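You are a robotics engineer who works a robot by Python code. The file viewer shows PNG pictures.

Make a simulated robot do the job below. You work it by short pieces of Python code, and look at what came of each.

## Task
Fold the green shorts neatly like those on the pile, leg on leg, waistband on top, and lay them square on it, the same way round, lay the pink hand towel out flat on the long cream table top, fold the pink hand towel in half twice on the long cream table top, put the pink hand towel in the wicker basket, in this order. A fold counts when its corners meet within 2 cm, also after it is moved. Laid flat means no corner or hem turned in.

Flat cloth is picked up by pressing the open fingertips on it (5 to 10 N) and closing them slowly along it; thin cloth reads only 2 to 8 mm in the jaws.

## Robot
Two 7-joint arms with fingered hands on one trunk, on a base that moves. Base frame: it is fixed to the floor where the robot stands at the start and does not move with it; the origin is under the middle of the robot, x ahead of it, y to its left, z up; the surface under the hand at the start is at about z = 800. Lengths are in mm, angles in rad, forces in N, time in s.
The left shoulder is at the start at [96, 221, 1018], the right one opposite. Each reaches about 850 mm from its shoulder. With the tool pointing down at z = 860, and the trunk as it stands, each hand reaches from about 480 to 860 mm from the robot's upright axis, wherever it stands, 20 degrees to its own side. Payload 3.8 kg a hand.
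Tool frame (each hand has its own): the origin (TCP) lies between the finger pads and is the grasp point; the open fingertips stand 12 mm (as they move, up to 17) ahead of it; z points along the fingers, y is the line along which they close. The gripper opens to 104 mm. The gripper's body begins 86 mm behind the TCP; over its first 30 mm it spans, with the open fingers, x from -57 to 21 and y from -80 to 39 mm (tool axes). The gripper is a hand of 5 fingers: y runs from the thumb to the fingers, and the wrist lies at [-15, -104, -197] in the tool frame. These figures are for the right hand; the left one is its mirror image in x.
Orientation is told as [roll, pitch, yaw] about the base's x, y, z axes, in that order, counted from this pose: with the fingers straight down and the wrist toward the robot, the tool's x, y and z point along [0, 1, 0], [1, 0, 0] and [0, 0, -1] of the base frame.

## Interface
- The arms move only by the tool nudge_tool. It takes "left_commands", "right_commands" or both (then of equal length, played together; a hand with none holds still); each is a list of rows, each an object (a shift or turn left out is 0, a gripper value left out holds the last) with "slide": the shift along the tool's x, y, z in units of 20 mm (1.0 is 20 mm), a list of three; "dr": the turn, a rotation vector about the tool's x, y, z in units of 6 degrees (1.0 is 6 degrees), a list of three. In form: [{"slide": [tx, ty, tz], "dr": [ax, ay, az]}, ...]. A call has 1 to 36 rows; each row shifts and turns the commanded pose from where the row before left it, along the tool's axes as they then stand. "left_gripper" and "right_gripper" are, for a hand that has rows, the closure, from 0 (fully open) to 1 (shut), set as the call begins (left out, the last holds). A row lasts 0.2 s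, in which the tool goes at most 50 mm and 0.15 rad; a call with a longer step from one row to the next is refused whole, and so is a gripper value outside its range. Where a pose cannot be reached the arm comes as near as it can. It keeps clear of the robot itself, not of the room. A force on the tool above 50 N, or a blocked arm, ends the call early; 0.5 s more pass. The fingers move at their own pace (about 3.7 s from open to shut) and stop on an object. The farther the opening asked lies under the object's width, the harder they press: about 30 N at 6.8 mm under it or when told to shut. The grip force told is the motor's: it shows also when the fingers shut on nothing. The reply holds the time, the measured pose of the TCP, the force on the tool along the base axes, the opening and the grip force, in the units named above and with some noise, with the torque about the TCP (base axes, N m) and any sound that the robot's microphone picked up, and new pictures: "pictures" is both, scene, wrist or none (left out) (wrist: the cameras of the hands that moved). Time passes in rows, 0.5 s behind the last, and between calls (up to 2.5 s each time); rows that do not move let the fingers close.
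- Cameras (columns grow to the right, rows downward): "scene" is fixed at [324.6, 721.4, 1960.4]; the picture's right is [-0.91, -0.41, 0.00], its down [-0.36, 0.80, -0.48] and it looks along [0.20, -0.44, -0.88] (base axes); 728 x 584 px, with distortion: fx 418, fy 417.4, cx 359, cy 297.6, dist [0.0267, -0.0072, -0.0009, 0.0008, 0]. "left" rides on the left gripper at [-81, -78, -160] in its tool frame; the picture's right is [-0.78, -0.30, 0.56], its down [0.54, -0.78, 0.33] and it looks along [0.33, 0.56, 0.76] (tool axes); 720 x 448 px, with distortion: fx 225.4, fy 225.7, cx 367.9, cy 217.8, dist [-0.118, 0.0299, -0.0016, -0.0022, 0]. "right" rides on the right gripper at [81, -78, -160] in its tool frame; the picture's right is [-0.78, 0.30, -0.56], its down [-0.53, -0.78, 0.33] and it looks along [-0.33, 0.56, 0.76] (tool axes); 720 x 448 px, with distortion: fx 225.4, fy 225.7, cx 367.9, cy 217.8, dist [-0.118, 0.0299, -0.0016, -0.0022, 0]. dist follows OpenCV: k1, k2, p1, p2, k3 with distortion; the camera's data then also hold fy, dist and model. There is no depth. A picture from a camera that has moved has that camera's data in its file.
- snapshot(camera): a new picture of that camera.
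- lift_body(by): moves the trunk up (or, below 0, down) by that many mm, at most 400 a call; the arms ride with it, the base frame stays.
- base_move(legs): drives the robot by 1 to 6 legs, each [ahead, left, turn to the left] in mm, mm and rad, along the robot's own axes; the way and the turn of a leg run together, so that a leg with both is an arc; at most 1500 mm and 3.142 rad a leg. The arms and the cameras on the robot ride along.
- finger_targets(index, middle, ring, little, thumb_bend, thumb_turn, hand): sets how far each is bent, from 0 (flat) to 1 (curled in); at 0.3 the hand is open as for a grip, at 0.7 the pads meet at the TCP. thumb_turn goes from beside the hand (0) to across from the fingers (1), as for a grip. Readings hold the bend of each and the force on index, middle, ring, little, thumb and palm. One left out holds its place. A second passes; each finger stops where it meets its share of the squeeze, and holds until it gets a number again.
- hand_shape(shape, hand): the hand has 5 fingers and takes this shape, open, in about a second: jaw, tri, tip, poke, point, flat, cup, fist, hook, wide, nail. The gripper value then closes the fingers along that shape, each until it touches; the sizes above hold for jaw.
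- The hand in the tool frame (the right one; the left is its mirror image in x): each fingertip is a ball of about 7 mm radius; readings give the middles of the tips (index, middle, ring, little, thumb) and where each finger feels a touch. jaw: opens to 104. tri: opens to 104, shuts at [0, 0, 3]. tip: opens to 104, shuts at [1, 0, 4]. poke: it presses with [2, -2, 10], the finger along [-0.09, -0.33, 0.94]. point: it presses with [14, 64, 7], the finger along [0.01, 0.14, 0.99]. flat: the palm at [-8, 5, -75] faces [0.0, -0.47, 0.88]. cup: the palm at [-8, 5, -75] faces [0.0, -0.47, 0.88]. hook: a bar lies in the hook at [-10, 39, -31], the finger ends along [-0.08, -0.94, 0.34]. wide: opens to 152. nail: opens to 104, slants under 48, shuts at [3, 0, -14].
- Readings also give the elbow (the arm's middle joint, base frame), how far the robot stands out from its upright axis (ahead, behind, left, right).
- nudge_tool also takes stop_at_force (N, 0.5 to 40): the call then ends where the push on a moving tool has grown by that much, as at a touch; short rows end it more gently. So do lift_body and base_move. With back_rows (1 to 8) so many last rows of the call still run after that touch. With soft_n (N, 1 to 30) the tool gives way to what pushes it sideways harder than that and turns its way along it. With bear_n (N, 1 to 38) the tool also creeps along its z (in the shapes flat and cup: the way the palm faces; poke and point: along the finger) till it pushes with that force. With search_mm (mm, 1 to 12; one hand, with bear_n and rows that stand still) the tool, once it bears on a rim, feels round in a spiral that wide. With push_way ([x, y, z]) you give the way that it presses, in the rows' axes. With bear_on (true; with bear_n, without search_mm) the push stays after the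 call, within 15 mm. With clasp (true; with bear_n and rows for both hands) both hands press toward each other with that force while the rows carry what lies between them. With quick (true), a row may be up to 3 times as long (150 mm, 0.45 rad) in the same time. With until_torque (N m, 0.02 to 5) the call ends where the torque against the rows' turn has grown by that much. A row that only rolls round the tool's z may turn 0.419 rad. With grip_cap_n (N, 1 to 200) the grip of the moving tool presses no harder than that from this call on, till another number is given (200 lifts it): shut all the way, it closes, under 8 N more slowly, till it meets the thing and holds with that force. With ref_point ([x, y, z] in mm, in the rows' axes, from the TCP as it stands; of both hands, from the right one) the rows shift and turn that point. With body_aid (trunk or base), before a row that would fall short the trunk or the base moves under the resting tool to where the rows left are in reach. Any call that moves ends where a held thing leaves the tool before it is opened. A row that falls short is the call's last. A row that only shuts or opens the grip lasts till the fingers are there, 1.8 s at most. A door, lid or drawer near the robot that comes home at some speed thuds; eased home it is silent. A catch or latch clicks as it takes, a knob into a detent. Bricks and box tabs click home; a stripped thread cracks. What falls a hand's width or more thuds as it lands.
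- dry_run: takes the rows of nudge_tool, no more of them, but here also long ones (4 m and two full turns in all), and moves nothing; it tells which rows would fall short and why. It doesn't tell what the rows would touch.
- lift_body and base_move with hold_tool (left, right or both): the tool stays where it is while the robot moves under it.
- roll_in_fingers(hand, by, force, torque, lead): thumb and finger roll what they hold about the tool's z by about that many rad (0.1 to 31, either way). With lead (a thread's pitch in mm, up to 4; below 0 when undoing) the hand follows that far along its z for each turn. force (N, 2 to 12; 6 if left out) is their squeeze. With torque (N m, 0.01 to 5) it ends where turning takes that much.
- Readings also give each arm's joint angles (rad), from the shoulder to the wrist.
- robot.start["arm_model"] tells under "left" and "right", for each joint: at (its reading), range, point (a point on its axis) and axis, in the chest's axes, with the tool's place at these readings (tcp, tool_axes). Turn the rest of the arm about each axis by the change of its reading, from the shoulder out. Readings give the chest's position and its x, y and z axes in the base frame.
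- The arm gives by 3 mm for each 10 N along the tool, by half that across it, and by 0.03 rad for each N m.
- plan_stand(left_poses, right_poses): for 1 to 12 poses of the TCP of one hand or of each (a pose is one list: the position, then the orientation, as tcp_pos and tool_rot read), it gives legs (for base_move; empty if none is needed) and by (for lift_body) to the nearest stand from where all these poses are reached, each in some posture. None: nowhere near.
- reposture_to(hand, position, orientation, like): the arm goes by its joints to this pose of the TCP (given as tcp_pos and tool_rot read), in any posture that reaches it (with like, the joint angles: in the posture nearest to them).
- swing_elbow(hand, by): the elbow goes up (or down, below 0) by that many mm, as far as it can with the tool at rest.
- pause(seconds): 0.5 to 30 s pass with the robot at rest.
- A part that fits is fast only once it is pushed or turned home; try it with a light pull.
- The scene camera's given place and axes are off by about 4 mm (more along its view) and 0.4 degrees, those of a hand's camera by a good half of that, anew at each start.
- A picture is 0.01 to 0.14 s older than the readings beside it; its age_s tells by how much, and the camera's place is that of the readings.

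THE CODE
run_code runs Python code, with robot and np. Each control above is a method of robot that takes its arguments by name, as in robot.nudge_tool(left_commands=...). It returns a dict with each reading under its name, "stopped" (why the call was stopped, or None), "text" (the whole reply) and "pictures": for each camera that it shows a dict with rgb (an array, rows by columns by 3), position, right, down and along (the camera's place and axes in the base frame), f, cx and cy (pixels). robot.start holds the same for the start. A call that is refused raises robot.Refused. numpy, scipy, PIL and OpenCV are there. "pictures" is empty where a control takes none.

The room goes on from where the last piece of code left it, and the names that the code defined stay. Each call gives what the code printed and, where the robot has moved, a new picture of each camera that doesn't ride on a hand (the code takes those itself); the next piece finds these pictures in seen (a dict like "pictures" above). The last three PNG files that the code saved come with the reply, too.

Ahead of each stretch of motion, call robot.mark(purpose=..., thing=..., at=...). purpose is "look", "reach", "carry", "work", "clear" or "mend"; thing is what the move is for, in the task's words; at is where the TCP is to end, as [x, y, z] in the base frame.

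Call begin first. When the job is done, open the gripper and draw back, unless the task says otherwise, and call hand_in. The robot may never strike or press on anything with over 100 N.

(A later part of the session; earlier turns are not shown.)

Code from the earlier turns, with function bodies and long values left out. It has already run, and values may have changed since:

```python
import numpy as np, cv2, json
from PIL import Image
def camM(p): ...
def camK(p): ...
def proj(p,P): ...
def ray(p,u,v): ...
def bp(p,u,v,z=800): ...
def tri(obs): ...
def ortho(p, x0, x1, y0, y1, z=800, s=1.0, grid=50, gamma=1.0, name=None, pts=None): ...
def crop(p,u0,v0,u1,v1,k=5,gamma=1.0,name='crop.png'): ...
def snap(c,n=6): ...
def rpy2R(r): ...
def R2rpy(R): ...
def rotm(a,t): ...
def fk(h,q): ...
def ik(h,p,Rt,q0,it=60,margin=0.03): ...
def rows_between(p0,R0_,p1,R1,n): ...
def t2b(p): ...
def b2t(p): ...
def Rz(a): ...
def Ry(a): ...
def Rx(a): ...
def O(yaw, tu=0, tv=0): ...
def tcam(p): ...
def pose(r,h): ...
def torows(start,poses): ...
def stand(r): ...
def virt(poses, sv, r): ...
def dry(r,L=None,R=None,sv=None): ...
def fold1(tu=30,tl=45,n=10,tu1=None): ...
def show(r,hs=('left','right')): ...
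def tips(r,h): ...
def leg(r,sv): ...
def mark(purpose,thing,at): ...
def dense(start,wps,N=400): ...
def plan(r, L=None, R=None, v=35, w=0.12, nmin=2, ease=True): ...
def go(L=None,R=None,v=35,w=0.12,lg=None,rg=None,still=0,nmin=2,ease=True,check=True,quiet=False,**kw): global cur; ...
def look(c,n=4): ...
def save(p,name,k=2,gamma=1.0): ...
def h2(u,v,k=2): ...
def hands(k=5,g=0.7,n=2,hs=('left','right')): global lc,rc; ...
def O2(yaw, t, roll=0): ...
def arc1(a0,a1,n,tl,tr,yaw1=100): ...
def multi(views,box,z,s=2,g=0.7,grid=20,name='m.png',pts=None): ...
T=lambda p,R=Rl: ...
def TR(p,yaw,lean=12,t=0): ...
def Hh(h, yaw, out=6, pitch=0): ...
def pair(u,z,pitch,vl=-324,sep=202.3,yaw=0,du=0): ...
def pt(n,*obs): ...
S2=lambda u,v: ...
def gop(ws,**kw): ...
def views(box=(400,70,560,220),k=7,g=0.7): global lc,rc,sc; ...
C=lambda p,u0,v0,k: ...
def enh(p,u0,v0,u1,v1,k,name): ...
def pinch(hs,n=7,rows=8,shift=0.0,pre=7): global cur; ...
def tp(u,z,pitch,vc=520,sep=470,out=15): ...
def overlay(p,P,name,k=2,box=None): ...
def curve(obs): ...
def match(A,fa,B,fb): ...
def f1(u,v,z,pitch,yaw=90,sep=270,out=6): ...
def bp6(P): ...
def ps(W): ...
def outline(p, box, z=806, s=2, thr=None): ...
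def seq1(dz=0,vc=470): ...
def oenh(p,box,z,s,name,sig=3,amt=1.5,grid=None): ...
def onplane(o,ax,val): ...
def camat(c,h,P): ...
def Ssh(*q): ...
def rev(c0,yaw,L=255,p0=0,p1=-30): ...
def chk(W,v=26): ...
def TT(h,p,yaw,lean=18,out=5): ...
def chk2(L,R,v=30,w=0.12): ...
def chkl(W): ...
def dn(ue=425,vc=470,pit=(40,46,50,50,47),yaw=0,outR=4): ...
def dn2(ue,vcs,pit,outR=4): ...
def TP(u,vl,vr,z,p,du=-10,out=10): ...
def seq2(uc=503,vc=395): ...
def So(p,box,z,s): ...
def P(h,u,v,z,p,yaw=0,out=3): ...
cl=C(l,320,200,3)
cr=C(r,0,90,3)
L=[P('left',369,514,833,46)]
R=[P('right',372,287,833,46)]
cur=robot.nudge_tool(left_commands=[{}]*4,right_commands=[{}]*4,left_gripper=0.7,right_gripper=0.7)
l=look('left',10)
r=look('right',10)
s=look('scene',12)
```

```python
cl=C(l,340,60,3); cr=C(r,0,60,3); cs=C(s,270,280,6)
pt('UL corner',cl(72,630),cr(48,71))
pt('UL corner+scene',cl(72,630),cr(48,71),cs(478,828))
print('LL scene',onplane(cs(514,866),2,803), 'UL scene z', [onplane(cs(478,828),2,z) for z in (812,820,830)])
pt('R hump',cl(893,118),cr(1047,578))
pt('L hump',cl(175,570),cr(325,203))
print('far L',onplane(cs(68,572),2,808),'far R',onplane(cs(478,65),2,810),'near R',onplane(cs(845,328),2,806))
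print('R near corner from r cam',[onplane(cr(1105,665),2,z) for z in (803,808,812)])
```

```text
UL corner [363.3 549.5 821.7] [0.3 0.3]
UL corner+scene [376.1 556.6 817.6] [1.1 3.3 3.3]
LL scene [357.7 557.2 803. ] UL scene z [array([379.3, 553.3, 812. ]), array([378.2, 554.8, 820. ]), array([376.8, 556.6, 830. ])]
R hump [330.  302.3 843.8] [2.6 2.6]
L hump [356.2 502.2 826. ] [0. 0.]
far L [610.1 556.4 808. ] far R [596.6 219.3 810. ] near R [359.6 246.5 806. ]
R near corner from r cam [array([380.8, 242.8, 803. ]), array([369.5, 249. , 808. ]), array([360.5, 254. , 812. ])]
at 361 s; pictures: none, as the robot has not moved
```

```python
def seqL(vp=529,vd=268,uc=485,pe=35):
    return [f1(uc,vp,860,-6,90,205),f1(uc,vp,818,-6,90,205),f1(uc,vp-25,880,0,90,205),f1(uc,400,925,15,90,205),f1(uc,310,895,28,90,205),f1(uc,vd,850,pe,90,205)]
W=seqL()
import re
def short(t): return ' | '.join(l[:130] for l in t.split('\n') if ('short' in l or 'reach' in l))[:420]
for sv in [(20.7,280,27.8),(20,200,28),(20,120,28),(20,200,45),(20,120,45),(20,50,45),(20,120,60),(20,50,60),(0,150,35)]:
    print(sv, short(dry(cur,[w[0] for w in W],[w[1] for w in W],sv)))
r_=ps([W[1],W[3],W[5]]); print(r_['text'] if 'text' in r_ else r_)
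```

```text
(20.7, 280, 27.8) left hand would fall short: row 5, 6 (row 5: joint 2, 6 at its end (1 is at the shoulder); short by 71.0 mm and 0.157 rad; no clea
(20, 200, 28) left hand would fall short: row 5, 6 (row 5: joint 2, 6 at its end (1 is at the shoulder); short by 25.0 mm and 0.07 rad; no clear | right hand would fall short: row 1, 2, 3 (row 1: the arm is stretched; short by 10.0 mm and 0.035 rad; another posture of the arm 
(20, 120, 28) left hand would fall short: row 6 (row 6: joint 2, 6 at its end (1 is at the shoulder); short by 37.0 mm and 0.087 rad; no clear p | right hand would fall short: row 1, 2, 3 (row 1: the arm is stretched; short by 46.0 mm and 0.175 rad; another posture of the arm 
(20, 200, 45) left hand would fall short: row 5, 6 (row 5: joint 2, 6 at its end (1 is at the shoulder); short by 72.0 mm and 0.157 rad; no clea
(20, 120, 45) left hand would fall short: row 5, 6 (row 5: joint 2, 6 at its end (1 is at the shoulder); short by 24.0 mm and 0.052 rad; no clea | right hand would fall short: row 1, 2 (row 1: the arm is stretched; short by 5.0 mm and 0.017 rad; another posture of the arm reac
(20, 50, 45) left hand would fall short: row 6 (row 6: joint 2, 6 at its end (1 is at the shoulder); short by 39.0 mm and 0.087 rad; no clear p | right hand would fall short: row 1, 2, 3 (row 1: the arm is stretched; short by 38.0 mm and 0.122 rad; another posture of the arm 
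(20, 120, 60) left hand would fall short: row 5, 6 (row 5: joint 2, 6 at its end (1 is at the shoulder); short by 66.0 mm and 0.157 rad; no clea | right hand would fall short: row 5, 6 (row 5: joint 5 at its end (1 is at the shoulder); short by 42.0 mm and 0.105 rad; another p
(20, 50, 60) left hand would fall short: row 5, 6 (row 5: joint 2, 6 at its end (1 is at the shoulder); short by 20.0 mm and 0.052 rad; no clea | right hand would fall short: row 1, 2 (row 1: the arm is stretched; short by 4.0 mm and 0.017 rad; another posture of the arm reac
(0, 150, 35) left hand would fall short: row 5, 6 (row 5: joint 2, 6 at its end (1 is at the shoulder); short by 19.0 mm and 0.052 rad; no clea | right hand would fall short: row 1, 2, 3 (row 1: the arm is stretched; short by 23.0 mm and 0.087 rad; another posture of the arm 
legs: None
by: None
at 361 s; pictures: scene
```

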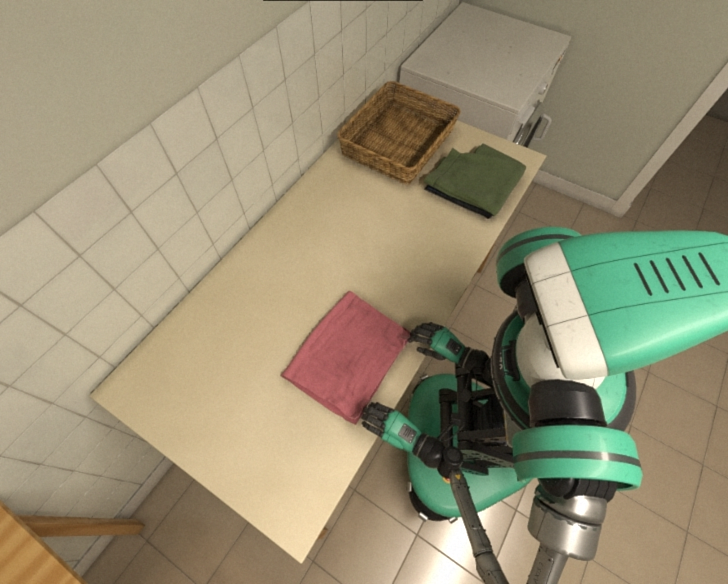

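```python
uc=485
for pe in (25,35,42):
  W2=[f1(uc,400,925,12,90,205),f1(uc,310,895,pe-8,90,205),f1(uc,268,845,pe,90,205),f1(uc,230,858,pe,90,205)]
  for sv in [(20,50,28),(20,0,28),(20,-50,28),(20,0,40),(20,-50,40),(20,-100,40),(20,-50,52),(20,-100,52),(20,-150,52),(-40,0,35),(-40,-50,45)]:
    print(pe,sv, short(dry(cur,[w[0] for w in W2],[w[1] for w in W2],sv))[:260])
```

```text
25 (20, 50, 28) every row is in reach
25 (20, 0, 28) right hand would fall short: row 1 (row 1: the arm is stretched; short by 11.0 mm and 0.035 rad; another posture of the arm reache
25 (20, -50, 28) right hand would fall short: row 1, 2 (row 1: the arm is stretched; short by 35.0 mm and 0.122 rad; another posture of the arm rea
25 (20, 0, 40) every row is in reach
25 (20, -50, 40) right hand would fall short: row 1 (row 1: the arm is stretched; short by 4.0 mm and 0.017 rad; another posture of the arm reaches
25 (20, -100, 40) right hand would fall short: row 1, 2 (row 1: the arm is stretched; short by 29.0 mm and 0.087 rad; another posture of the arm rea
25 (20, -50, 52) every row is in reach
25 (20, -100, 52) every row is in reach
25 (20, -150, 52) right hand would fall short: row 1 (row 1: the arm is stretched; short by 25.0 mm and 0.07 rad; another posture of the arm reaches
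25 (-40, 0, 35) right hand would fall short: row 1, 2 (row 1: the arm is stretched; short by 22.0 mm and 0.07 rad; another posture of the arm reac
25 (-40, -50, 45) right hand would fall short: row 1 (row 1: the arm is stretched; short by 20.0 mm and 0.052 rad; another posture of the arm reache
35 (20, 50, 28) left hand would fall short: row 4 (row 4: joint 2, 6 at its end (1 is at the shoulder); short by 20.0 mm and 0.0 rad; no clear pos
35 (20, 0, 28) right hand would fall short: row 1 (row 1: the arm is stretched; short by 11.0 mm and 0.035 rad; another posture of the arm reache
35 (20, -50, 28) right hand would fall short: row 1, 2 (row 1: the arm is stretched; short by 35.0 mm and 0.122 rad; another posture of the arm rea
35 (20, 0, 40) left hand would fall short: row 4 (row 4: joint 2, 6 at its end (1 is at the shoulder); short by 22.0 mm and 0.0 rad; no clear pos
35 (20, -50, 40) right hand would fall short: row 1 (row 1: the arm is stretched; short by 4.0 mm and 0.017 rad; another posture of the arm reaches
35 (20, -100, 40) right hand would fall short: row 1 (row 1: the arm is stretched; short by 29.0 mm and 0.087 rad; another posture of the arm reache
35 (20, -50, 52) left hand would fall short: row 4 (row 4: the arm would meet the robot's body; short by 12.0 mm and 0.0 rad; no clear posture reac
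35 (20, -100, 52) every row is in reach
35 (20, -150, 52) right hand would fall short: row 1 (row 1: the arm is stretched; short by 25.0 mm and 0.07 rad; another posture of the arm reaches
35 (-40, 0, 35) left hand would fall short: row 4 (row 4: joint 2, 6 at its end (1 is at the shoulder); short by 12.0 mm and 0.0 rad; no clear pos | right hand would fall short: row 1 (row 1: the arm is stretched; short by 22.0 mm and 0.07 rad; another posture of the arm reac
35 (-40, -50, 45) left hand would fall short: row 4 (row 4: the arm would meet the robot's body; short by 10.0 mm and 0.0 rad; no clear posture reac | right hand would fall short: row 1 (row 1: the arm is stretched; short by 20.0 mm and 0.052 rad; another posture of the arm rea
42 (20, 50, 28) left hand would fall short: row 3, 4 (row 3: joint 2, 6 at its end (1 is at the shoulder); short by 17.0 mm and 0.035 rad; no clea
42 (20, 0, 28) left hand would fall short: row 4 (row 4: the arm would meet the robot's body; short by 20.0 mm and 0.0 rad; the last pose is in r | right hand would fall short: row 1 (row 1: the arm is stretched; short by 11.0 mm and 0.035 rad; another posture of the arm rea
42 (20, -50, 28) right hand would fall short: row 1, 2 (row 1: the arm is stretched; short by 35.0 mm and 0.122 rad; another posture of the arm rea
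42 (20, 0, 40) left hand would fall short: row 3, 4 (row 3: the arm would meet the robot's body; short by 18.0 mm and 0.035 rad; no clear posture
42 (20, -50, 40) right hand would fall short: row 1 (row 1: the arm is stretched; short by 4.0 mm and 0.017 rad; another posture of the arm reaches
42 (20, -100, 40) right hand would fall short: row 1, 2 (row 1: the arm is stretched; short by 29.0 mm and 0.087 rad; another posture of the arm rea
42 (20, -50, 52) left hand would fall short: row 4 (row 4: the arm would meet the robot's body; short by 30.0 mm and 0.0 rad; no clear posture reac
42 (20, -100, 52) every row is in reach
42 (20, -150, 52) right hand would fall short: row 1 (row 1: the arm is stretched; short by 25.0 mm and 0.07 rad; another posture of the arm reaches
42 (-40, 0, 35) left hand would fall short: row 3, 4 (row 3: the arm would meet the robot's body; short by 16.0 mm and 0.035 rad; no clear posture | right hand would fall short: row 1, 2 (row 1: the arm is stretched; short by 22.0 mm and 0.07 rad; another posture of the arm r
42 (-40, -50, 45) left hand would fall short: row 3, 4 (row 3: the arm would meet the robot's body; short by 11.0 mm and 0.017 rad; no clear posture | right hand would fall short: row 1 (row 1: the arm is stretched; short by 20.0 mm and 0.052 rad; another posture of the arm rea
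at 361 s; pictures: scene
```

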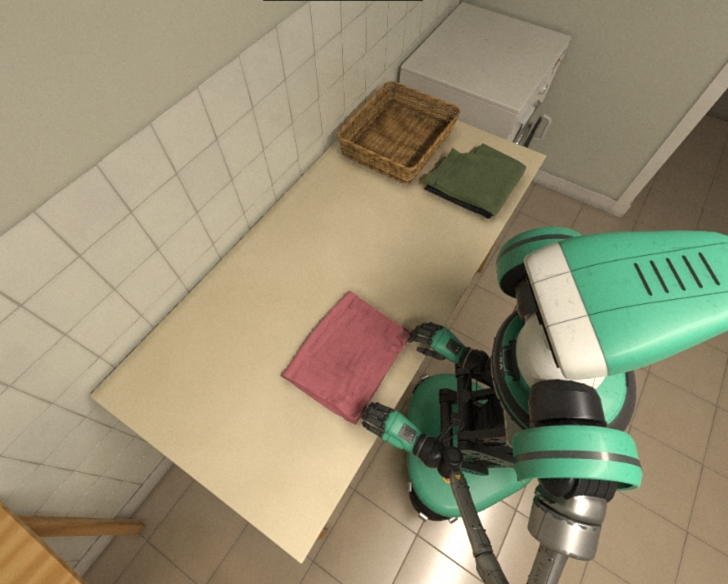

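```python
def Q(h,u,v,z,p,yaw=90,out=6): return (np.array([u,v,z],float),Hh(h,yaw,out,p))
L=[Q('left',335,520,880,30,18,4),Q('left',362,535,890,10,55),Q('left',386,537,852,-4)]
R=[Q('right',385,310,890,30,18,4),Q('right',510,430,900,10,55),Q('right',581,536,852,-4)]
print(chk2(L,R,32,0.12))
L2=L+[Q('left',386,537,815,-4),Q('left',386,516,815,-4),Q('left',386,495,875,0),Q('left',386,400,925,14)]
R2=R+[Q('right',581,536,815,-4),Q('right',581,515,815,-4),Q('right',581,495,875,0),Q('right',581,400,925,14)]
print(dry(cur,L2,R2))
```

```text
18 right hand would fall short: row 4, 5, 6, 7, 8, 9, 10, 11, 12, 13, 14, 15, 16 (row 4: joint 4 at its end (1 is at the shoulder); short by 14.0 mm and 0.07 rad; another po
right hand would fall short: row 1, 2 (row 1: joint 4 at its end (1 is at the shoulder); short by 21.0 mm and 0.122 rad; another posture of the arm reaches the last pose; with body_aid the robot looks for a place from which the rows are in reach)
at 361 s; pictures: scene
```

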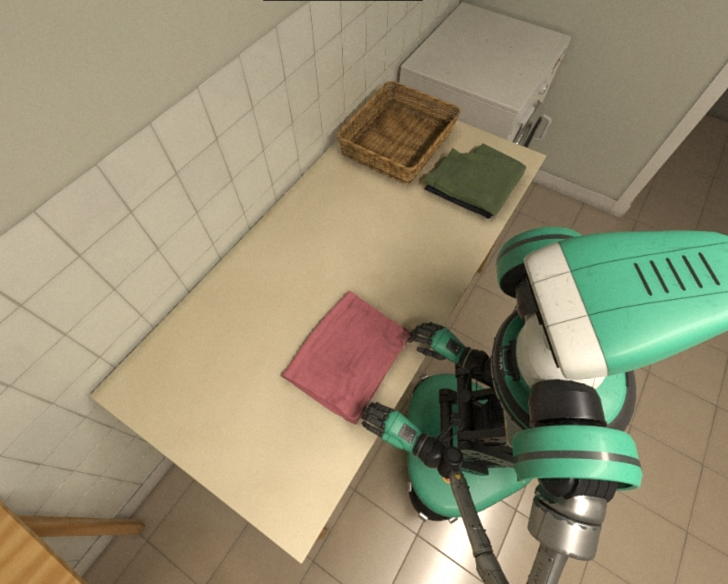

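```python
for r1,r2 in [((410,320,872,42,6),(530,440,880,22,45)),((420,340,870,42,10),(540,470,875,20,50)),((430,330,875,38,10),(550,460,875,15,55))]:
    L=[Q('left',335,520,880,30,18,4),Q('left',362,535,885,10,55),Q('left',386,537,852,-4)]
    R=[Q('right',*r1,4),Q('right',*r2),Q('right',581,536,852,-4)]
    print(chk2(L,R,32,0.12))
    L2=L+[Q('left',386,537,815,-4),Q('left',386,516,815,-4),Q('left',386,495,875,0),Q('left',386,400,925,14)]
    R2=R+[Q('right',581,536,815,-4),Q('right',581,515,815,-4),Q('right',581,495,875,0),Q('right',581,400,925,14)]
    print(dry(cur,L2,R2))
```

```text
20 every row is in reach
every row is in reach
20 every row is in reach
every row is in reach
20 every row is in reach
every row is in reach
at 361 s; pictures: scene
```

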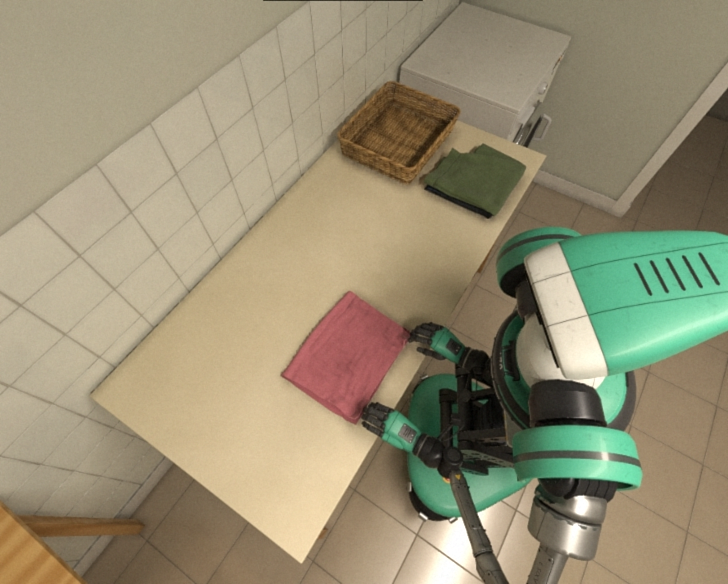

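```python
L=[Q('left',326,516,868,42,5,3),Q('left',338,522,885,30,22,4),Q('left',362,535,885,10,57),Q('left',386,537,852,-4)]
R=[Q('right',350,294,876,47,0,3),Q('right',430,345,885,42,10,4),Q('right',540,470,880,20,50),Q('right',581,536,852,-4)]
t=chk2(L,R,32,0.12); print(t)
if 'short' not in t:
    s_before=s
    mark('reach','pink hand towel',(386,535,816))
    go(L=L,R=R,v=32,w=0.12,lg=0.6,rg=0.6)
    l=look('left',8); r=look('right',8); s=look('scene',8)
    Image.fromarray(np.vstack([l['rgb'],r['rgb']]).astype(np.uint8)).save('b.png')
    a=ortho(l,330,660,400,620,z=805,s=3,grid=20,gamma=0.8); b=ortho(r,330,660,400,620,z=805,s=3,grid=20,gamma=0.8)
    Image.fromarray(np.hstack([a,b])).save('a.png')
```

```text
21 every row is in reach
t 365.5 stopped None stand [ 20.6 279.9  27.8] chest z 1192.6
  left p [385.7 537.  852.3] z [ 0.1  -0.07 -0.99] y [ 0.01  1.   -0.07] F [ 0.3  0.6 -0.3] w 39.0 g 0.1 ff [0.0, 0.0, 0.0, 0.0, 0.1, 0.0] elb [ 55. 498. 914.]
  right p [581.4 536.8 853.1] z [-0.1  -0.07 -0.99] y [-0.01  1.   -0.07] F [0.2 0.3 0.6] w 40.6 g 0.1 ff [0.0, 0.0, 0.0, 0.0, 0.0, 0.0] elb [ 415.  187. 1071.]
  > left joints allow a turn about the tool's z of: [5.236, 0.0]
  > right joints allow a turn about the tool's z of: [2.094, -0.349]
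at 366 s; pictures: scene, b.png, a.png
```

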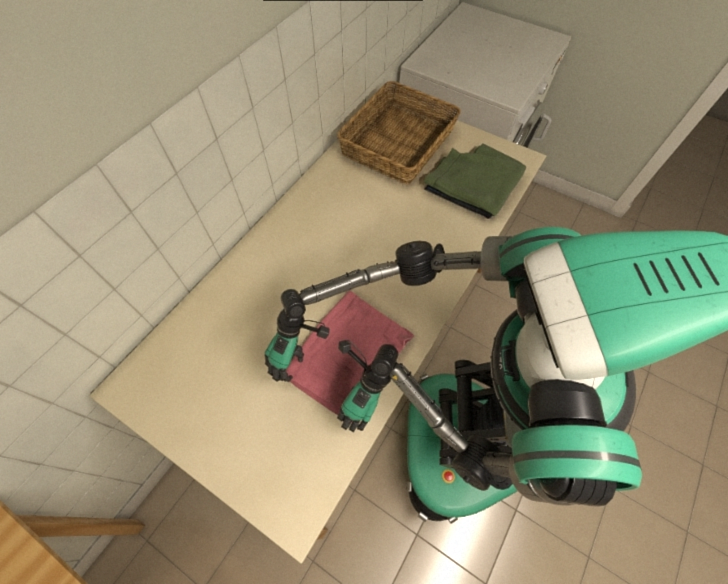

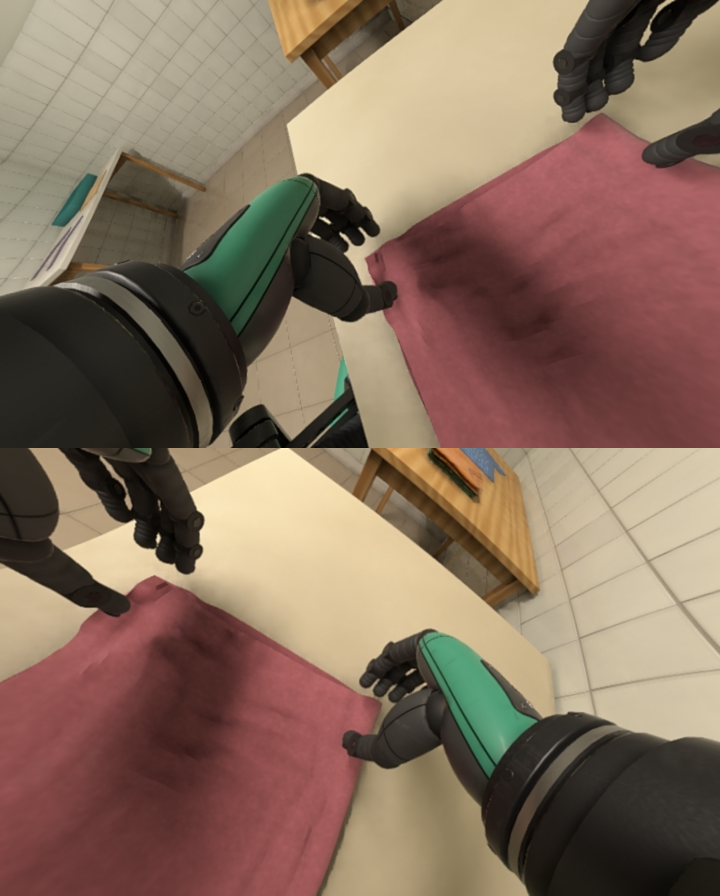

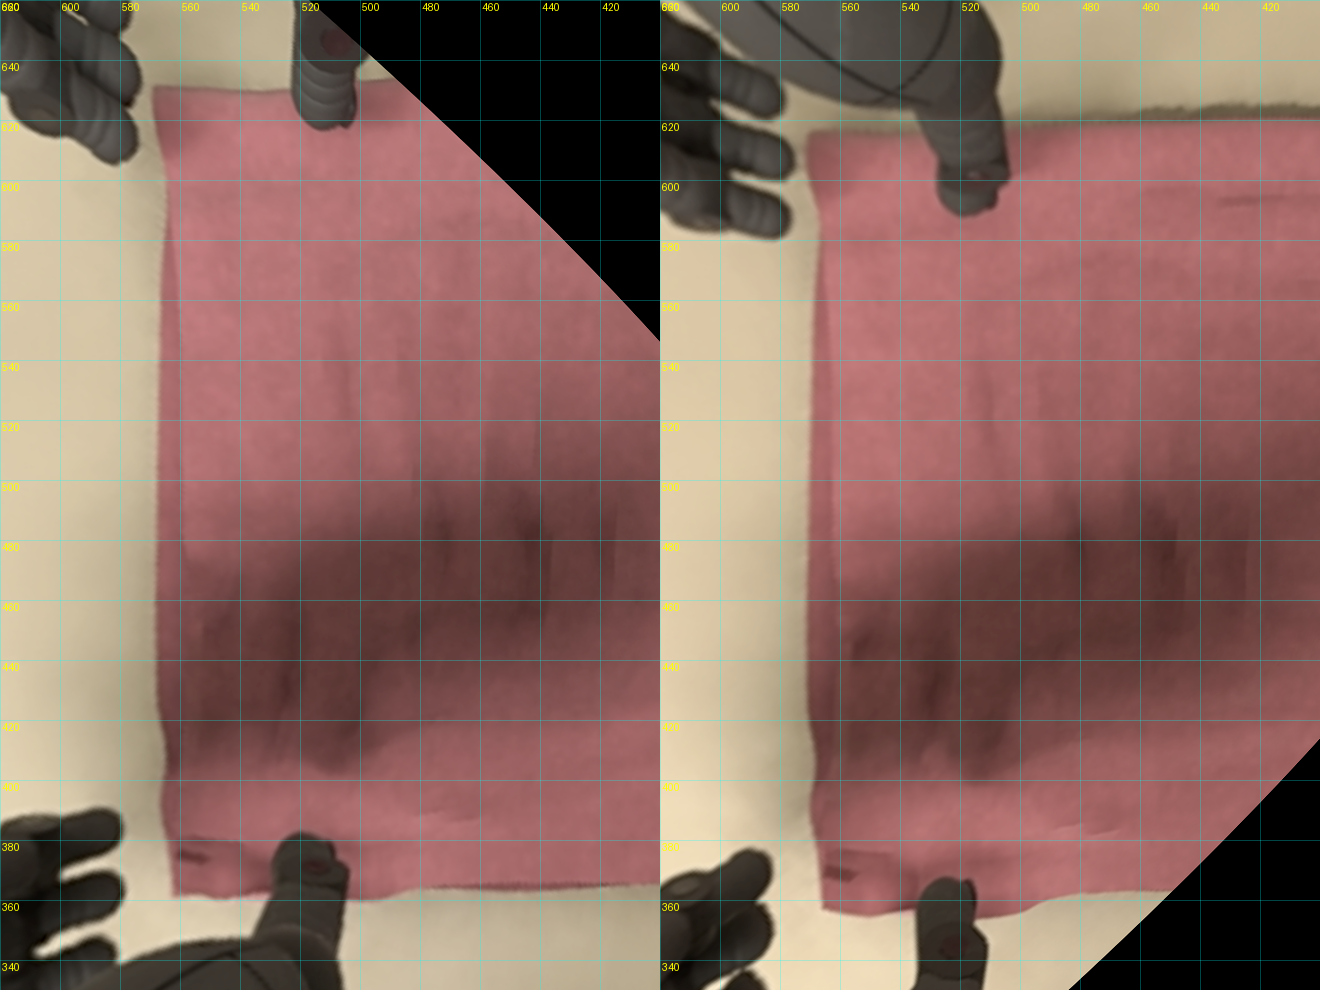

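```python
for h in ('left','right'): print(h,(tips(cur,h)-pose(cur,h)[0]).round(1).tolist())
L=[Q('left',386,540.5,836,-4),Q('left',386,541,822,-4)]
R=[Q('right',585,542,836,-4),Q('right',585,542.5,822,-4)]
go(L=L,R=R,v=12,quiet=True)
cur=robot.nudge_tool(left_commands=[{}]*7,right_commands=[{}]*7,bear_n=7)
show(cur)
for h in ('left','right'):
    p,Rm=pose(cur,h); print(h,tips(cur,h).round(1).tolist(),'torque tool',(Rm.T@b2t(cur[h+'_torque'])).round(3))
l=look('left',6); r=look('right',6)
crop(l,290,170,470,330,5,0.7,'a.png'); crop(r,270,170,450,330,5,0.7,'b.png')
```

```text
left [[6.6, 27.5, -4.4], [-10.1, 27.7, -6.8], [-28.1, 27.4, -5.1], [-42.4, 31.2, 5.9], [-0.2, -28.5, -1.0]]
right [[-6.7, 27.4, -4.5], [11.0, 26.6, -7.4], [27.8, 28.9, -5.1], [43.4, 32.1, 5.1], [0.1, -28.7, -1.4]]
t 368.7 stopped None stand [ 20.7 279.9  27.8] chest z 1192.8
  left p [387.1 540.2 817.2] z [ 0.11 -0.07 -0.99] y [ 0.01  1.   -0.07] F [-0.8  0.8  5.9] w 42.5 g 0.0 ff [0.0, 0.0, 0.0, 0.1, 0.1, 0.0] elb [ 47. 521. 913.]
  right p [584.  543.  819.1] z [-0.1  -0.06 -0.99] y [-0.01  1.   -0.06] F [ 0.6 -0.4  7.3] w 41.7 g 0.0 ff [0.0, 0.0, 0.0, 0.0, 0.0, 0.1] elb [ 405.  206. 1065.]
  > left_mean force: [-0.42, 0.61, 4.09]
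  > right_mean force: [0.64, 0.03, 4.46]
  > left joints allow a turn about the tool's z of: [5.236, -0.175]
  > right joints allow a turn about the tool's z of: [1.92, -0.175]
left [[393.9, 568.4, 812.7], [377.0, 567.9, 810.3], [359.1, 567.7, 812.0], [344.7, 571.6, 822.9], [387.3, 511.8, 816.5]] torque tool [ 0.187  0.023 -0.002]
right [[577.4, 570.4, 814.7], [593.7, 569.6, 813.8], [612.0, 571.9, 814.3], [627.4, 574.9, 824.7], [584.0, 514.3, 817.5]] torque tool [-0.059 -0.122  0.012]
at 369 s; pictures: scene, a.png, b.png
```

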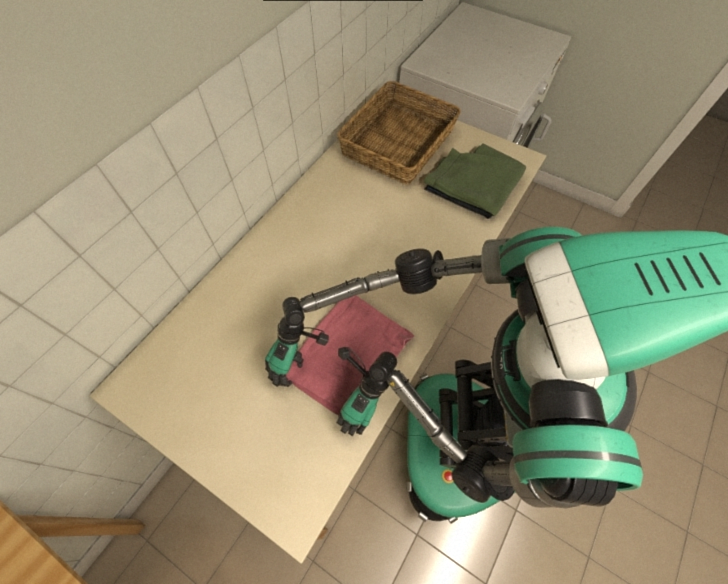

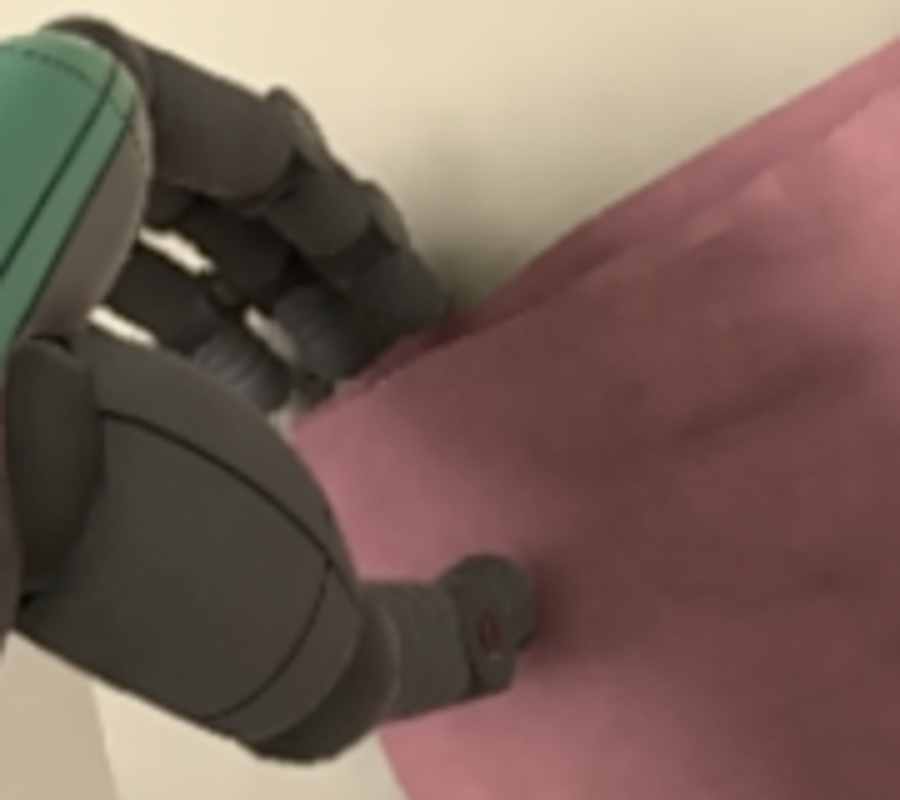

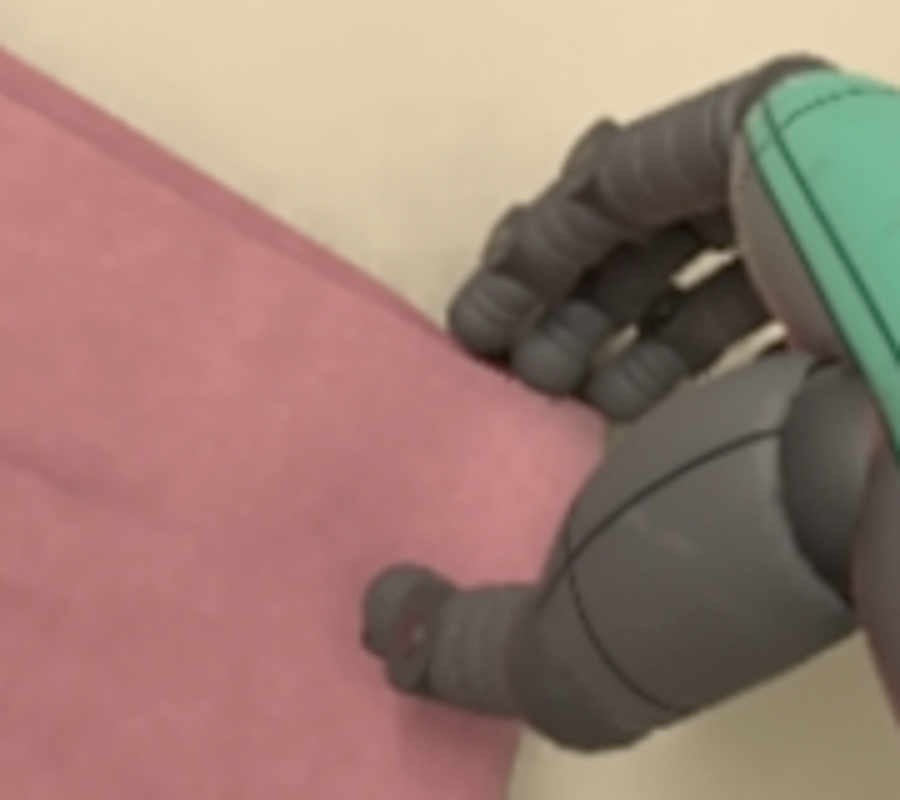

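```python
cur=robot.nudge_tool(left_commands=[dict(dr=[0.3,0,0],slide=[0,0,0.04]),{},{}],right_commands=[{}]*3,bear_n=7)
for h in ('left','right'):
    p,Rm=pose(cur,h); print(h,tips(cur,h).round(1).tolist(),'torque tool',(Rm.T@b2t(cur[h+'_torque'])).round(3),cur[h+'_finger forces'],cur[h+'_ft_force'])
rows=[dict(slide=[0,-2.7/20,0])]*7+[{}]*3
cur=robot.nudge_tool(left_commands=rows,right_commands=rows,bear_n=7,left_gripper=1,right_gripper=1)
show(cur)
for h in ('left','right'): print(h,tips(cur,h).round(1).tolist())
l=look('left',6); r=look('right',6)
crop(l,290,60,700,330,3,0.7,'a.png'); crop(r,40,60,450,330,3,0.7,'b.png')
```

```text
left [[393.3, 560.7, 812.0], [377.4, 561.8, 809.6], [359.9, 560.0, 810.6], [343.9, 562.9, 821.8], [388.3, 522.6, 817.1]] torque tool [ 0.083  0.026 -0.022] [0.0, 0.3, 0.0, 0.1, 0.0, 0.0] [0.2, -0.2, 4.6]
right [[577.6, 570.5, 815.3], [595.1, 570.3, 813.1], [612.1, 572.0, 814.9], [627.6, 575.0, 825.3], [584.2, 514.4, 817.9]] torque tool [-0.028 -0.117  0.014] [0.0, 0.1, 0.0, 0.1, 0.0, 0.0] [-0.5, -0.5, 8.1]
t 372.4 stopped None stand [ 20.6 279.8  27.8] chest z 1192.8
  left p [387.  521.1 816.5] z [ 0.11 -0.1  -0.99] y [ 0.01  0.99 -0.1 ] F [0.2 0.9 7.7] w 7.0 g 29.9 ff [0.0, 1.6, 0.0, 0.0, 0.0, 0.0] elb [ 49. 510. 912.]
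  right p [584.4 523.3 819.1] z [-0.1  -0.07 -0.99] y [-0.01  1.   -0.06] F [ 0.1 -0.5  7.1] w 0.0 g 29.7 ff [0.0, 0.0, 0.0, 0.0, 0.1, 0.0] elb [ 410.  183. 1058.]
  > left_mean force: [0.06, 1.52, 7.04]
  > left_touch: [-, [15.9, 9.8, 12.4], -, -, -]
  > right_mean force: [-0.01, 0.65, 7.05]
  > left joints allow a turn about the tool's z of: [5.236, -0.175]
  > right joints allow a turn about the tool's z of: [2.094, -0.175]
left [[400.7, 533.8, 812.6], [375.5, 533.3, 810.2], [359.8, 528.2, 812.3], [343.1, 530.1, 823.2], [390.7, 517.7, 817.2]]
right [[577.2, 527.7, 814.2], [593.8, 528.9, 813.7], [612.6, 523.8, 814.6], [627.5, 525.9, 826.1], [583.5, 510.0, 816.8]]
at 372 s; pictures: scene, a.png, b.png
```

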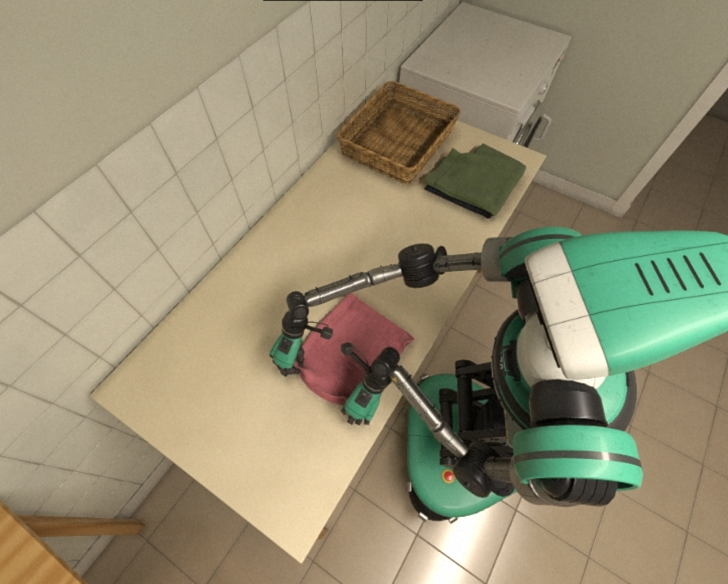

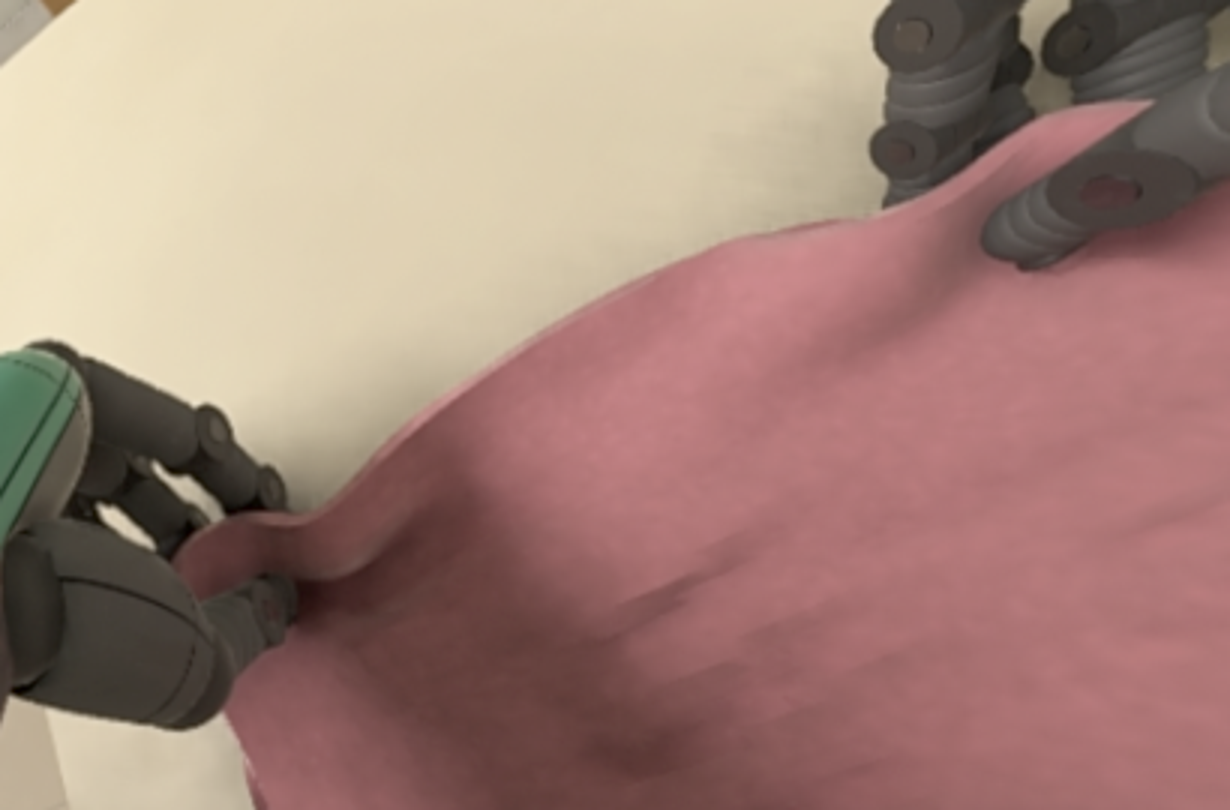

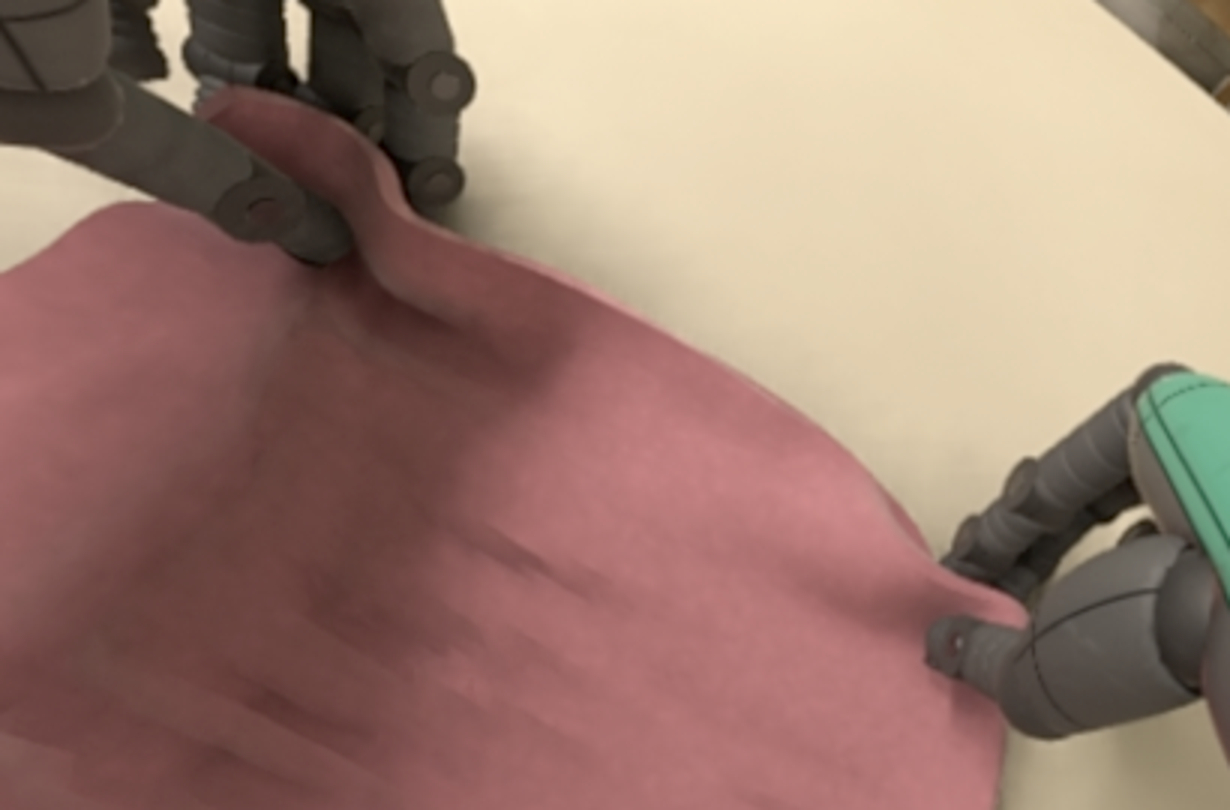

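```python
s=look('scene',10)
crop(s,260,280,440,450,6,0.7,'c.png')
L=[Q('left',386,512,850,-3),Q('left',386,492,880,2)]
R=[Q('right',584,513,850,-3),Q('right',584,493,880,2)]
print(chk2(L,R,14))
mark('work','pink hand towel',(386,268,845))
go(L=L,R=R,v=14)
l=look('left',6); r=look('right',6); s=look('scene',10)
crop(s,260,280,440,450,6,0.7,'a.png')
Image.fromarray(np.vstack([l['rgb'],r['rgb']]).astype(np.uint8)).save('b.png')
```

```text
8 left hand would fall short: row 6, 7, 8 (row 6: the arm would meet the robot's body; short by 7.0 mm and 0.017 rad; another posture of the arm reaches the last pose; with
Traceback (most recent call last):
  File "code145", line 8, in <module>
    go(L=L,R=R,v=14)
    ~~^^^^^^^^^^^^^^
  File "code8", line 49, in go
    if 'fall short' in t: raise Exception(t)
                          ^^^^^^^^^^^^^^^^^^
Exception: left hand would fall short: row 6, 7, 8 (row 6: the arm would meet the robot's body; short by 7.0 mm and 0.017 rad; another posture of the arm reaches the last pose; with body_aid the robot looks for a place from which the rows are in reach)
left fingertips at the last pose, as now bent (base frame): [[469.0, 442.0, 874.0], [444.0, 444.0, 871.0], [428.0, 441.0, 873.0], [411.0, 445.0, 884.0], [457.0, 426.0, 877.0]]
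right fingertips at the last pose, as now bent (base frame): [[642.0, 409.0, 872.0], [659.0, 407.0, 871.0], [676.0, 399.0, 872.0], [692.0, 398.0, 884.0], [646.0, 390.0, 873.0]]
at 372 s; pictures: scene, c.png
```

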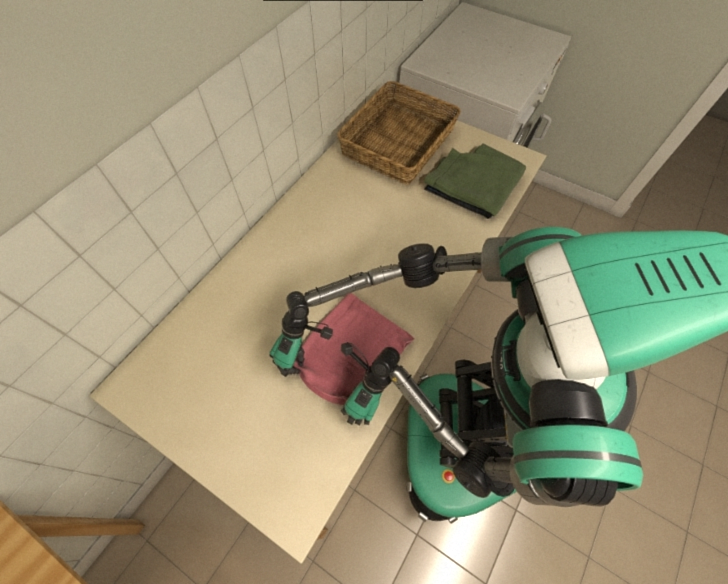

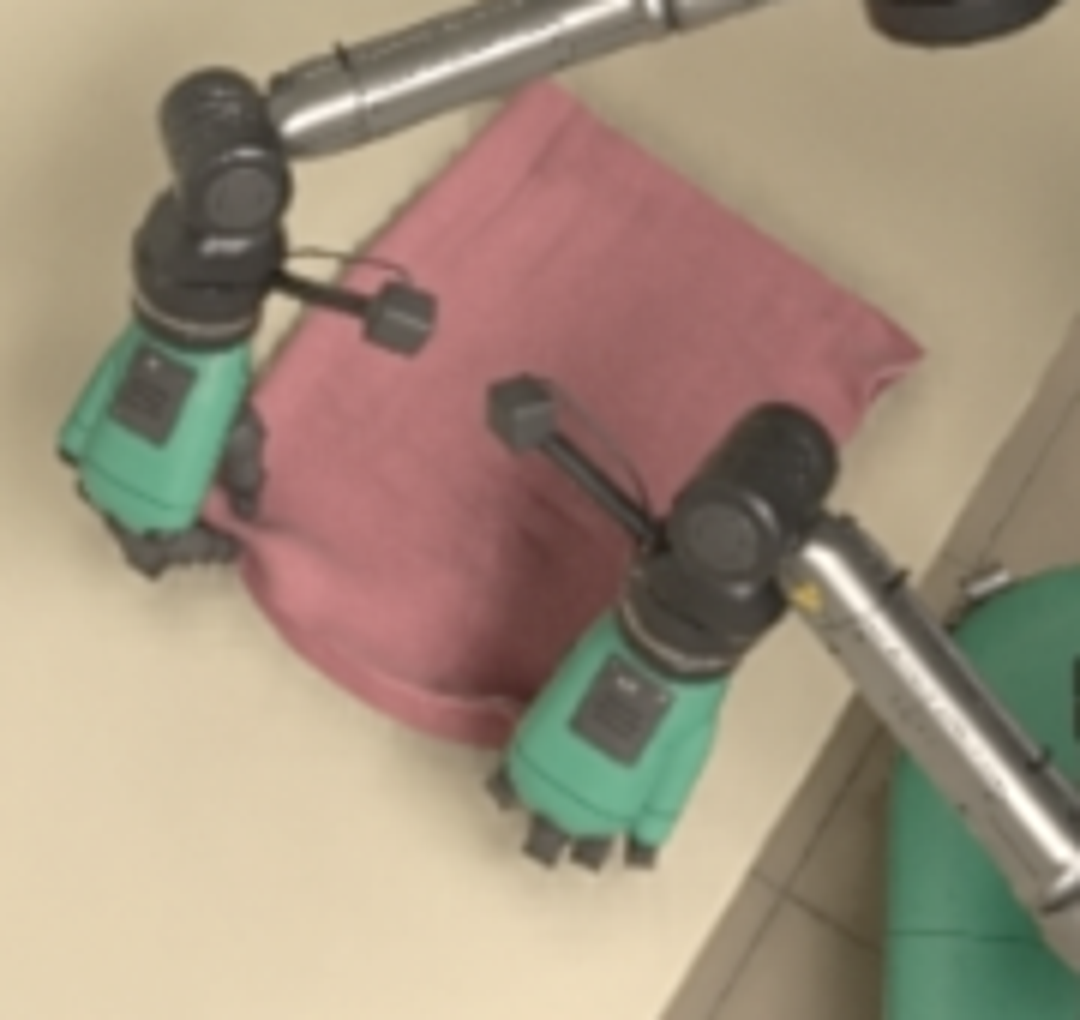

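```python
print(cur['left_joint angles'],cur['right_joint angles'])
for v1,z1,p1 in [(505,880,-5),(500,885,-6),(495,890,-8),(505,875,-2),(490,890,-10)]:
    L=[Q('left',387,514,848,-5),Q('left',387,v1,z1,p1)]
    R=[Q('right',584,516,848,-4),Q('right',584,v1+2,z1,p1)]
    print(v1,z1,p1,chk2(L,R,14))
```

```text
[0.344, -0.044, -0.691, 1.78, -0.469, -1.967, 1.604] [1.145, 0.25, -1.007, 0.829, 1.379, -1.112, -0.721]
505 880 -5 7 left hand would fall short: row 6, 7 (row 6: the arm would meet the robot's body; short by 9.0 mm and 0.0 rad; another posture of the arm reaches the last pose; with body
500 885 -6 8 left hand would fall short: row 6, 7, 8 (row 6: the arm would meet the robot's body; short by 9.0 mm and 0.0 rad; another posture of the arm reaches the last pose; with b
495 890 -8 8 left hand would fall short: row 6, 7, 8 (row 6: the arm would meet the robot's body; short by 13.0 mm and 0.017 rad; another posture of the arm reaches the last pose; wit
505 875 -2 7 left hand would fall short: row 6, 7 (row 6: the arm would meet the robot's body; short by 4.0 mm and 0.0 rad; another posture of the arm reaches the last pose; with body
490 890 -10 8 left hand would fall short: row 6, 7, 8 (row 6: the arm would meet the robot's body; short by 13.0 mm and 0.017 rad; another posture of the arm reaches the last pose; wit
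at 372 s; pictures: scene
```

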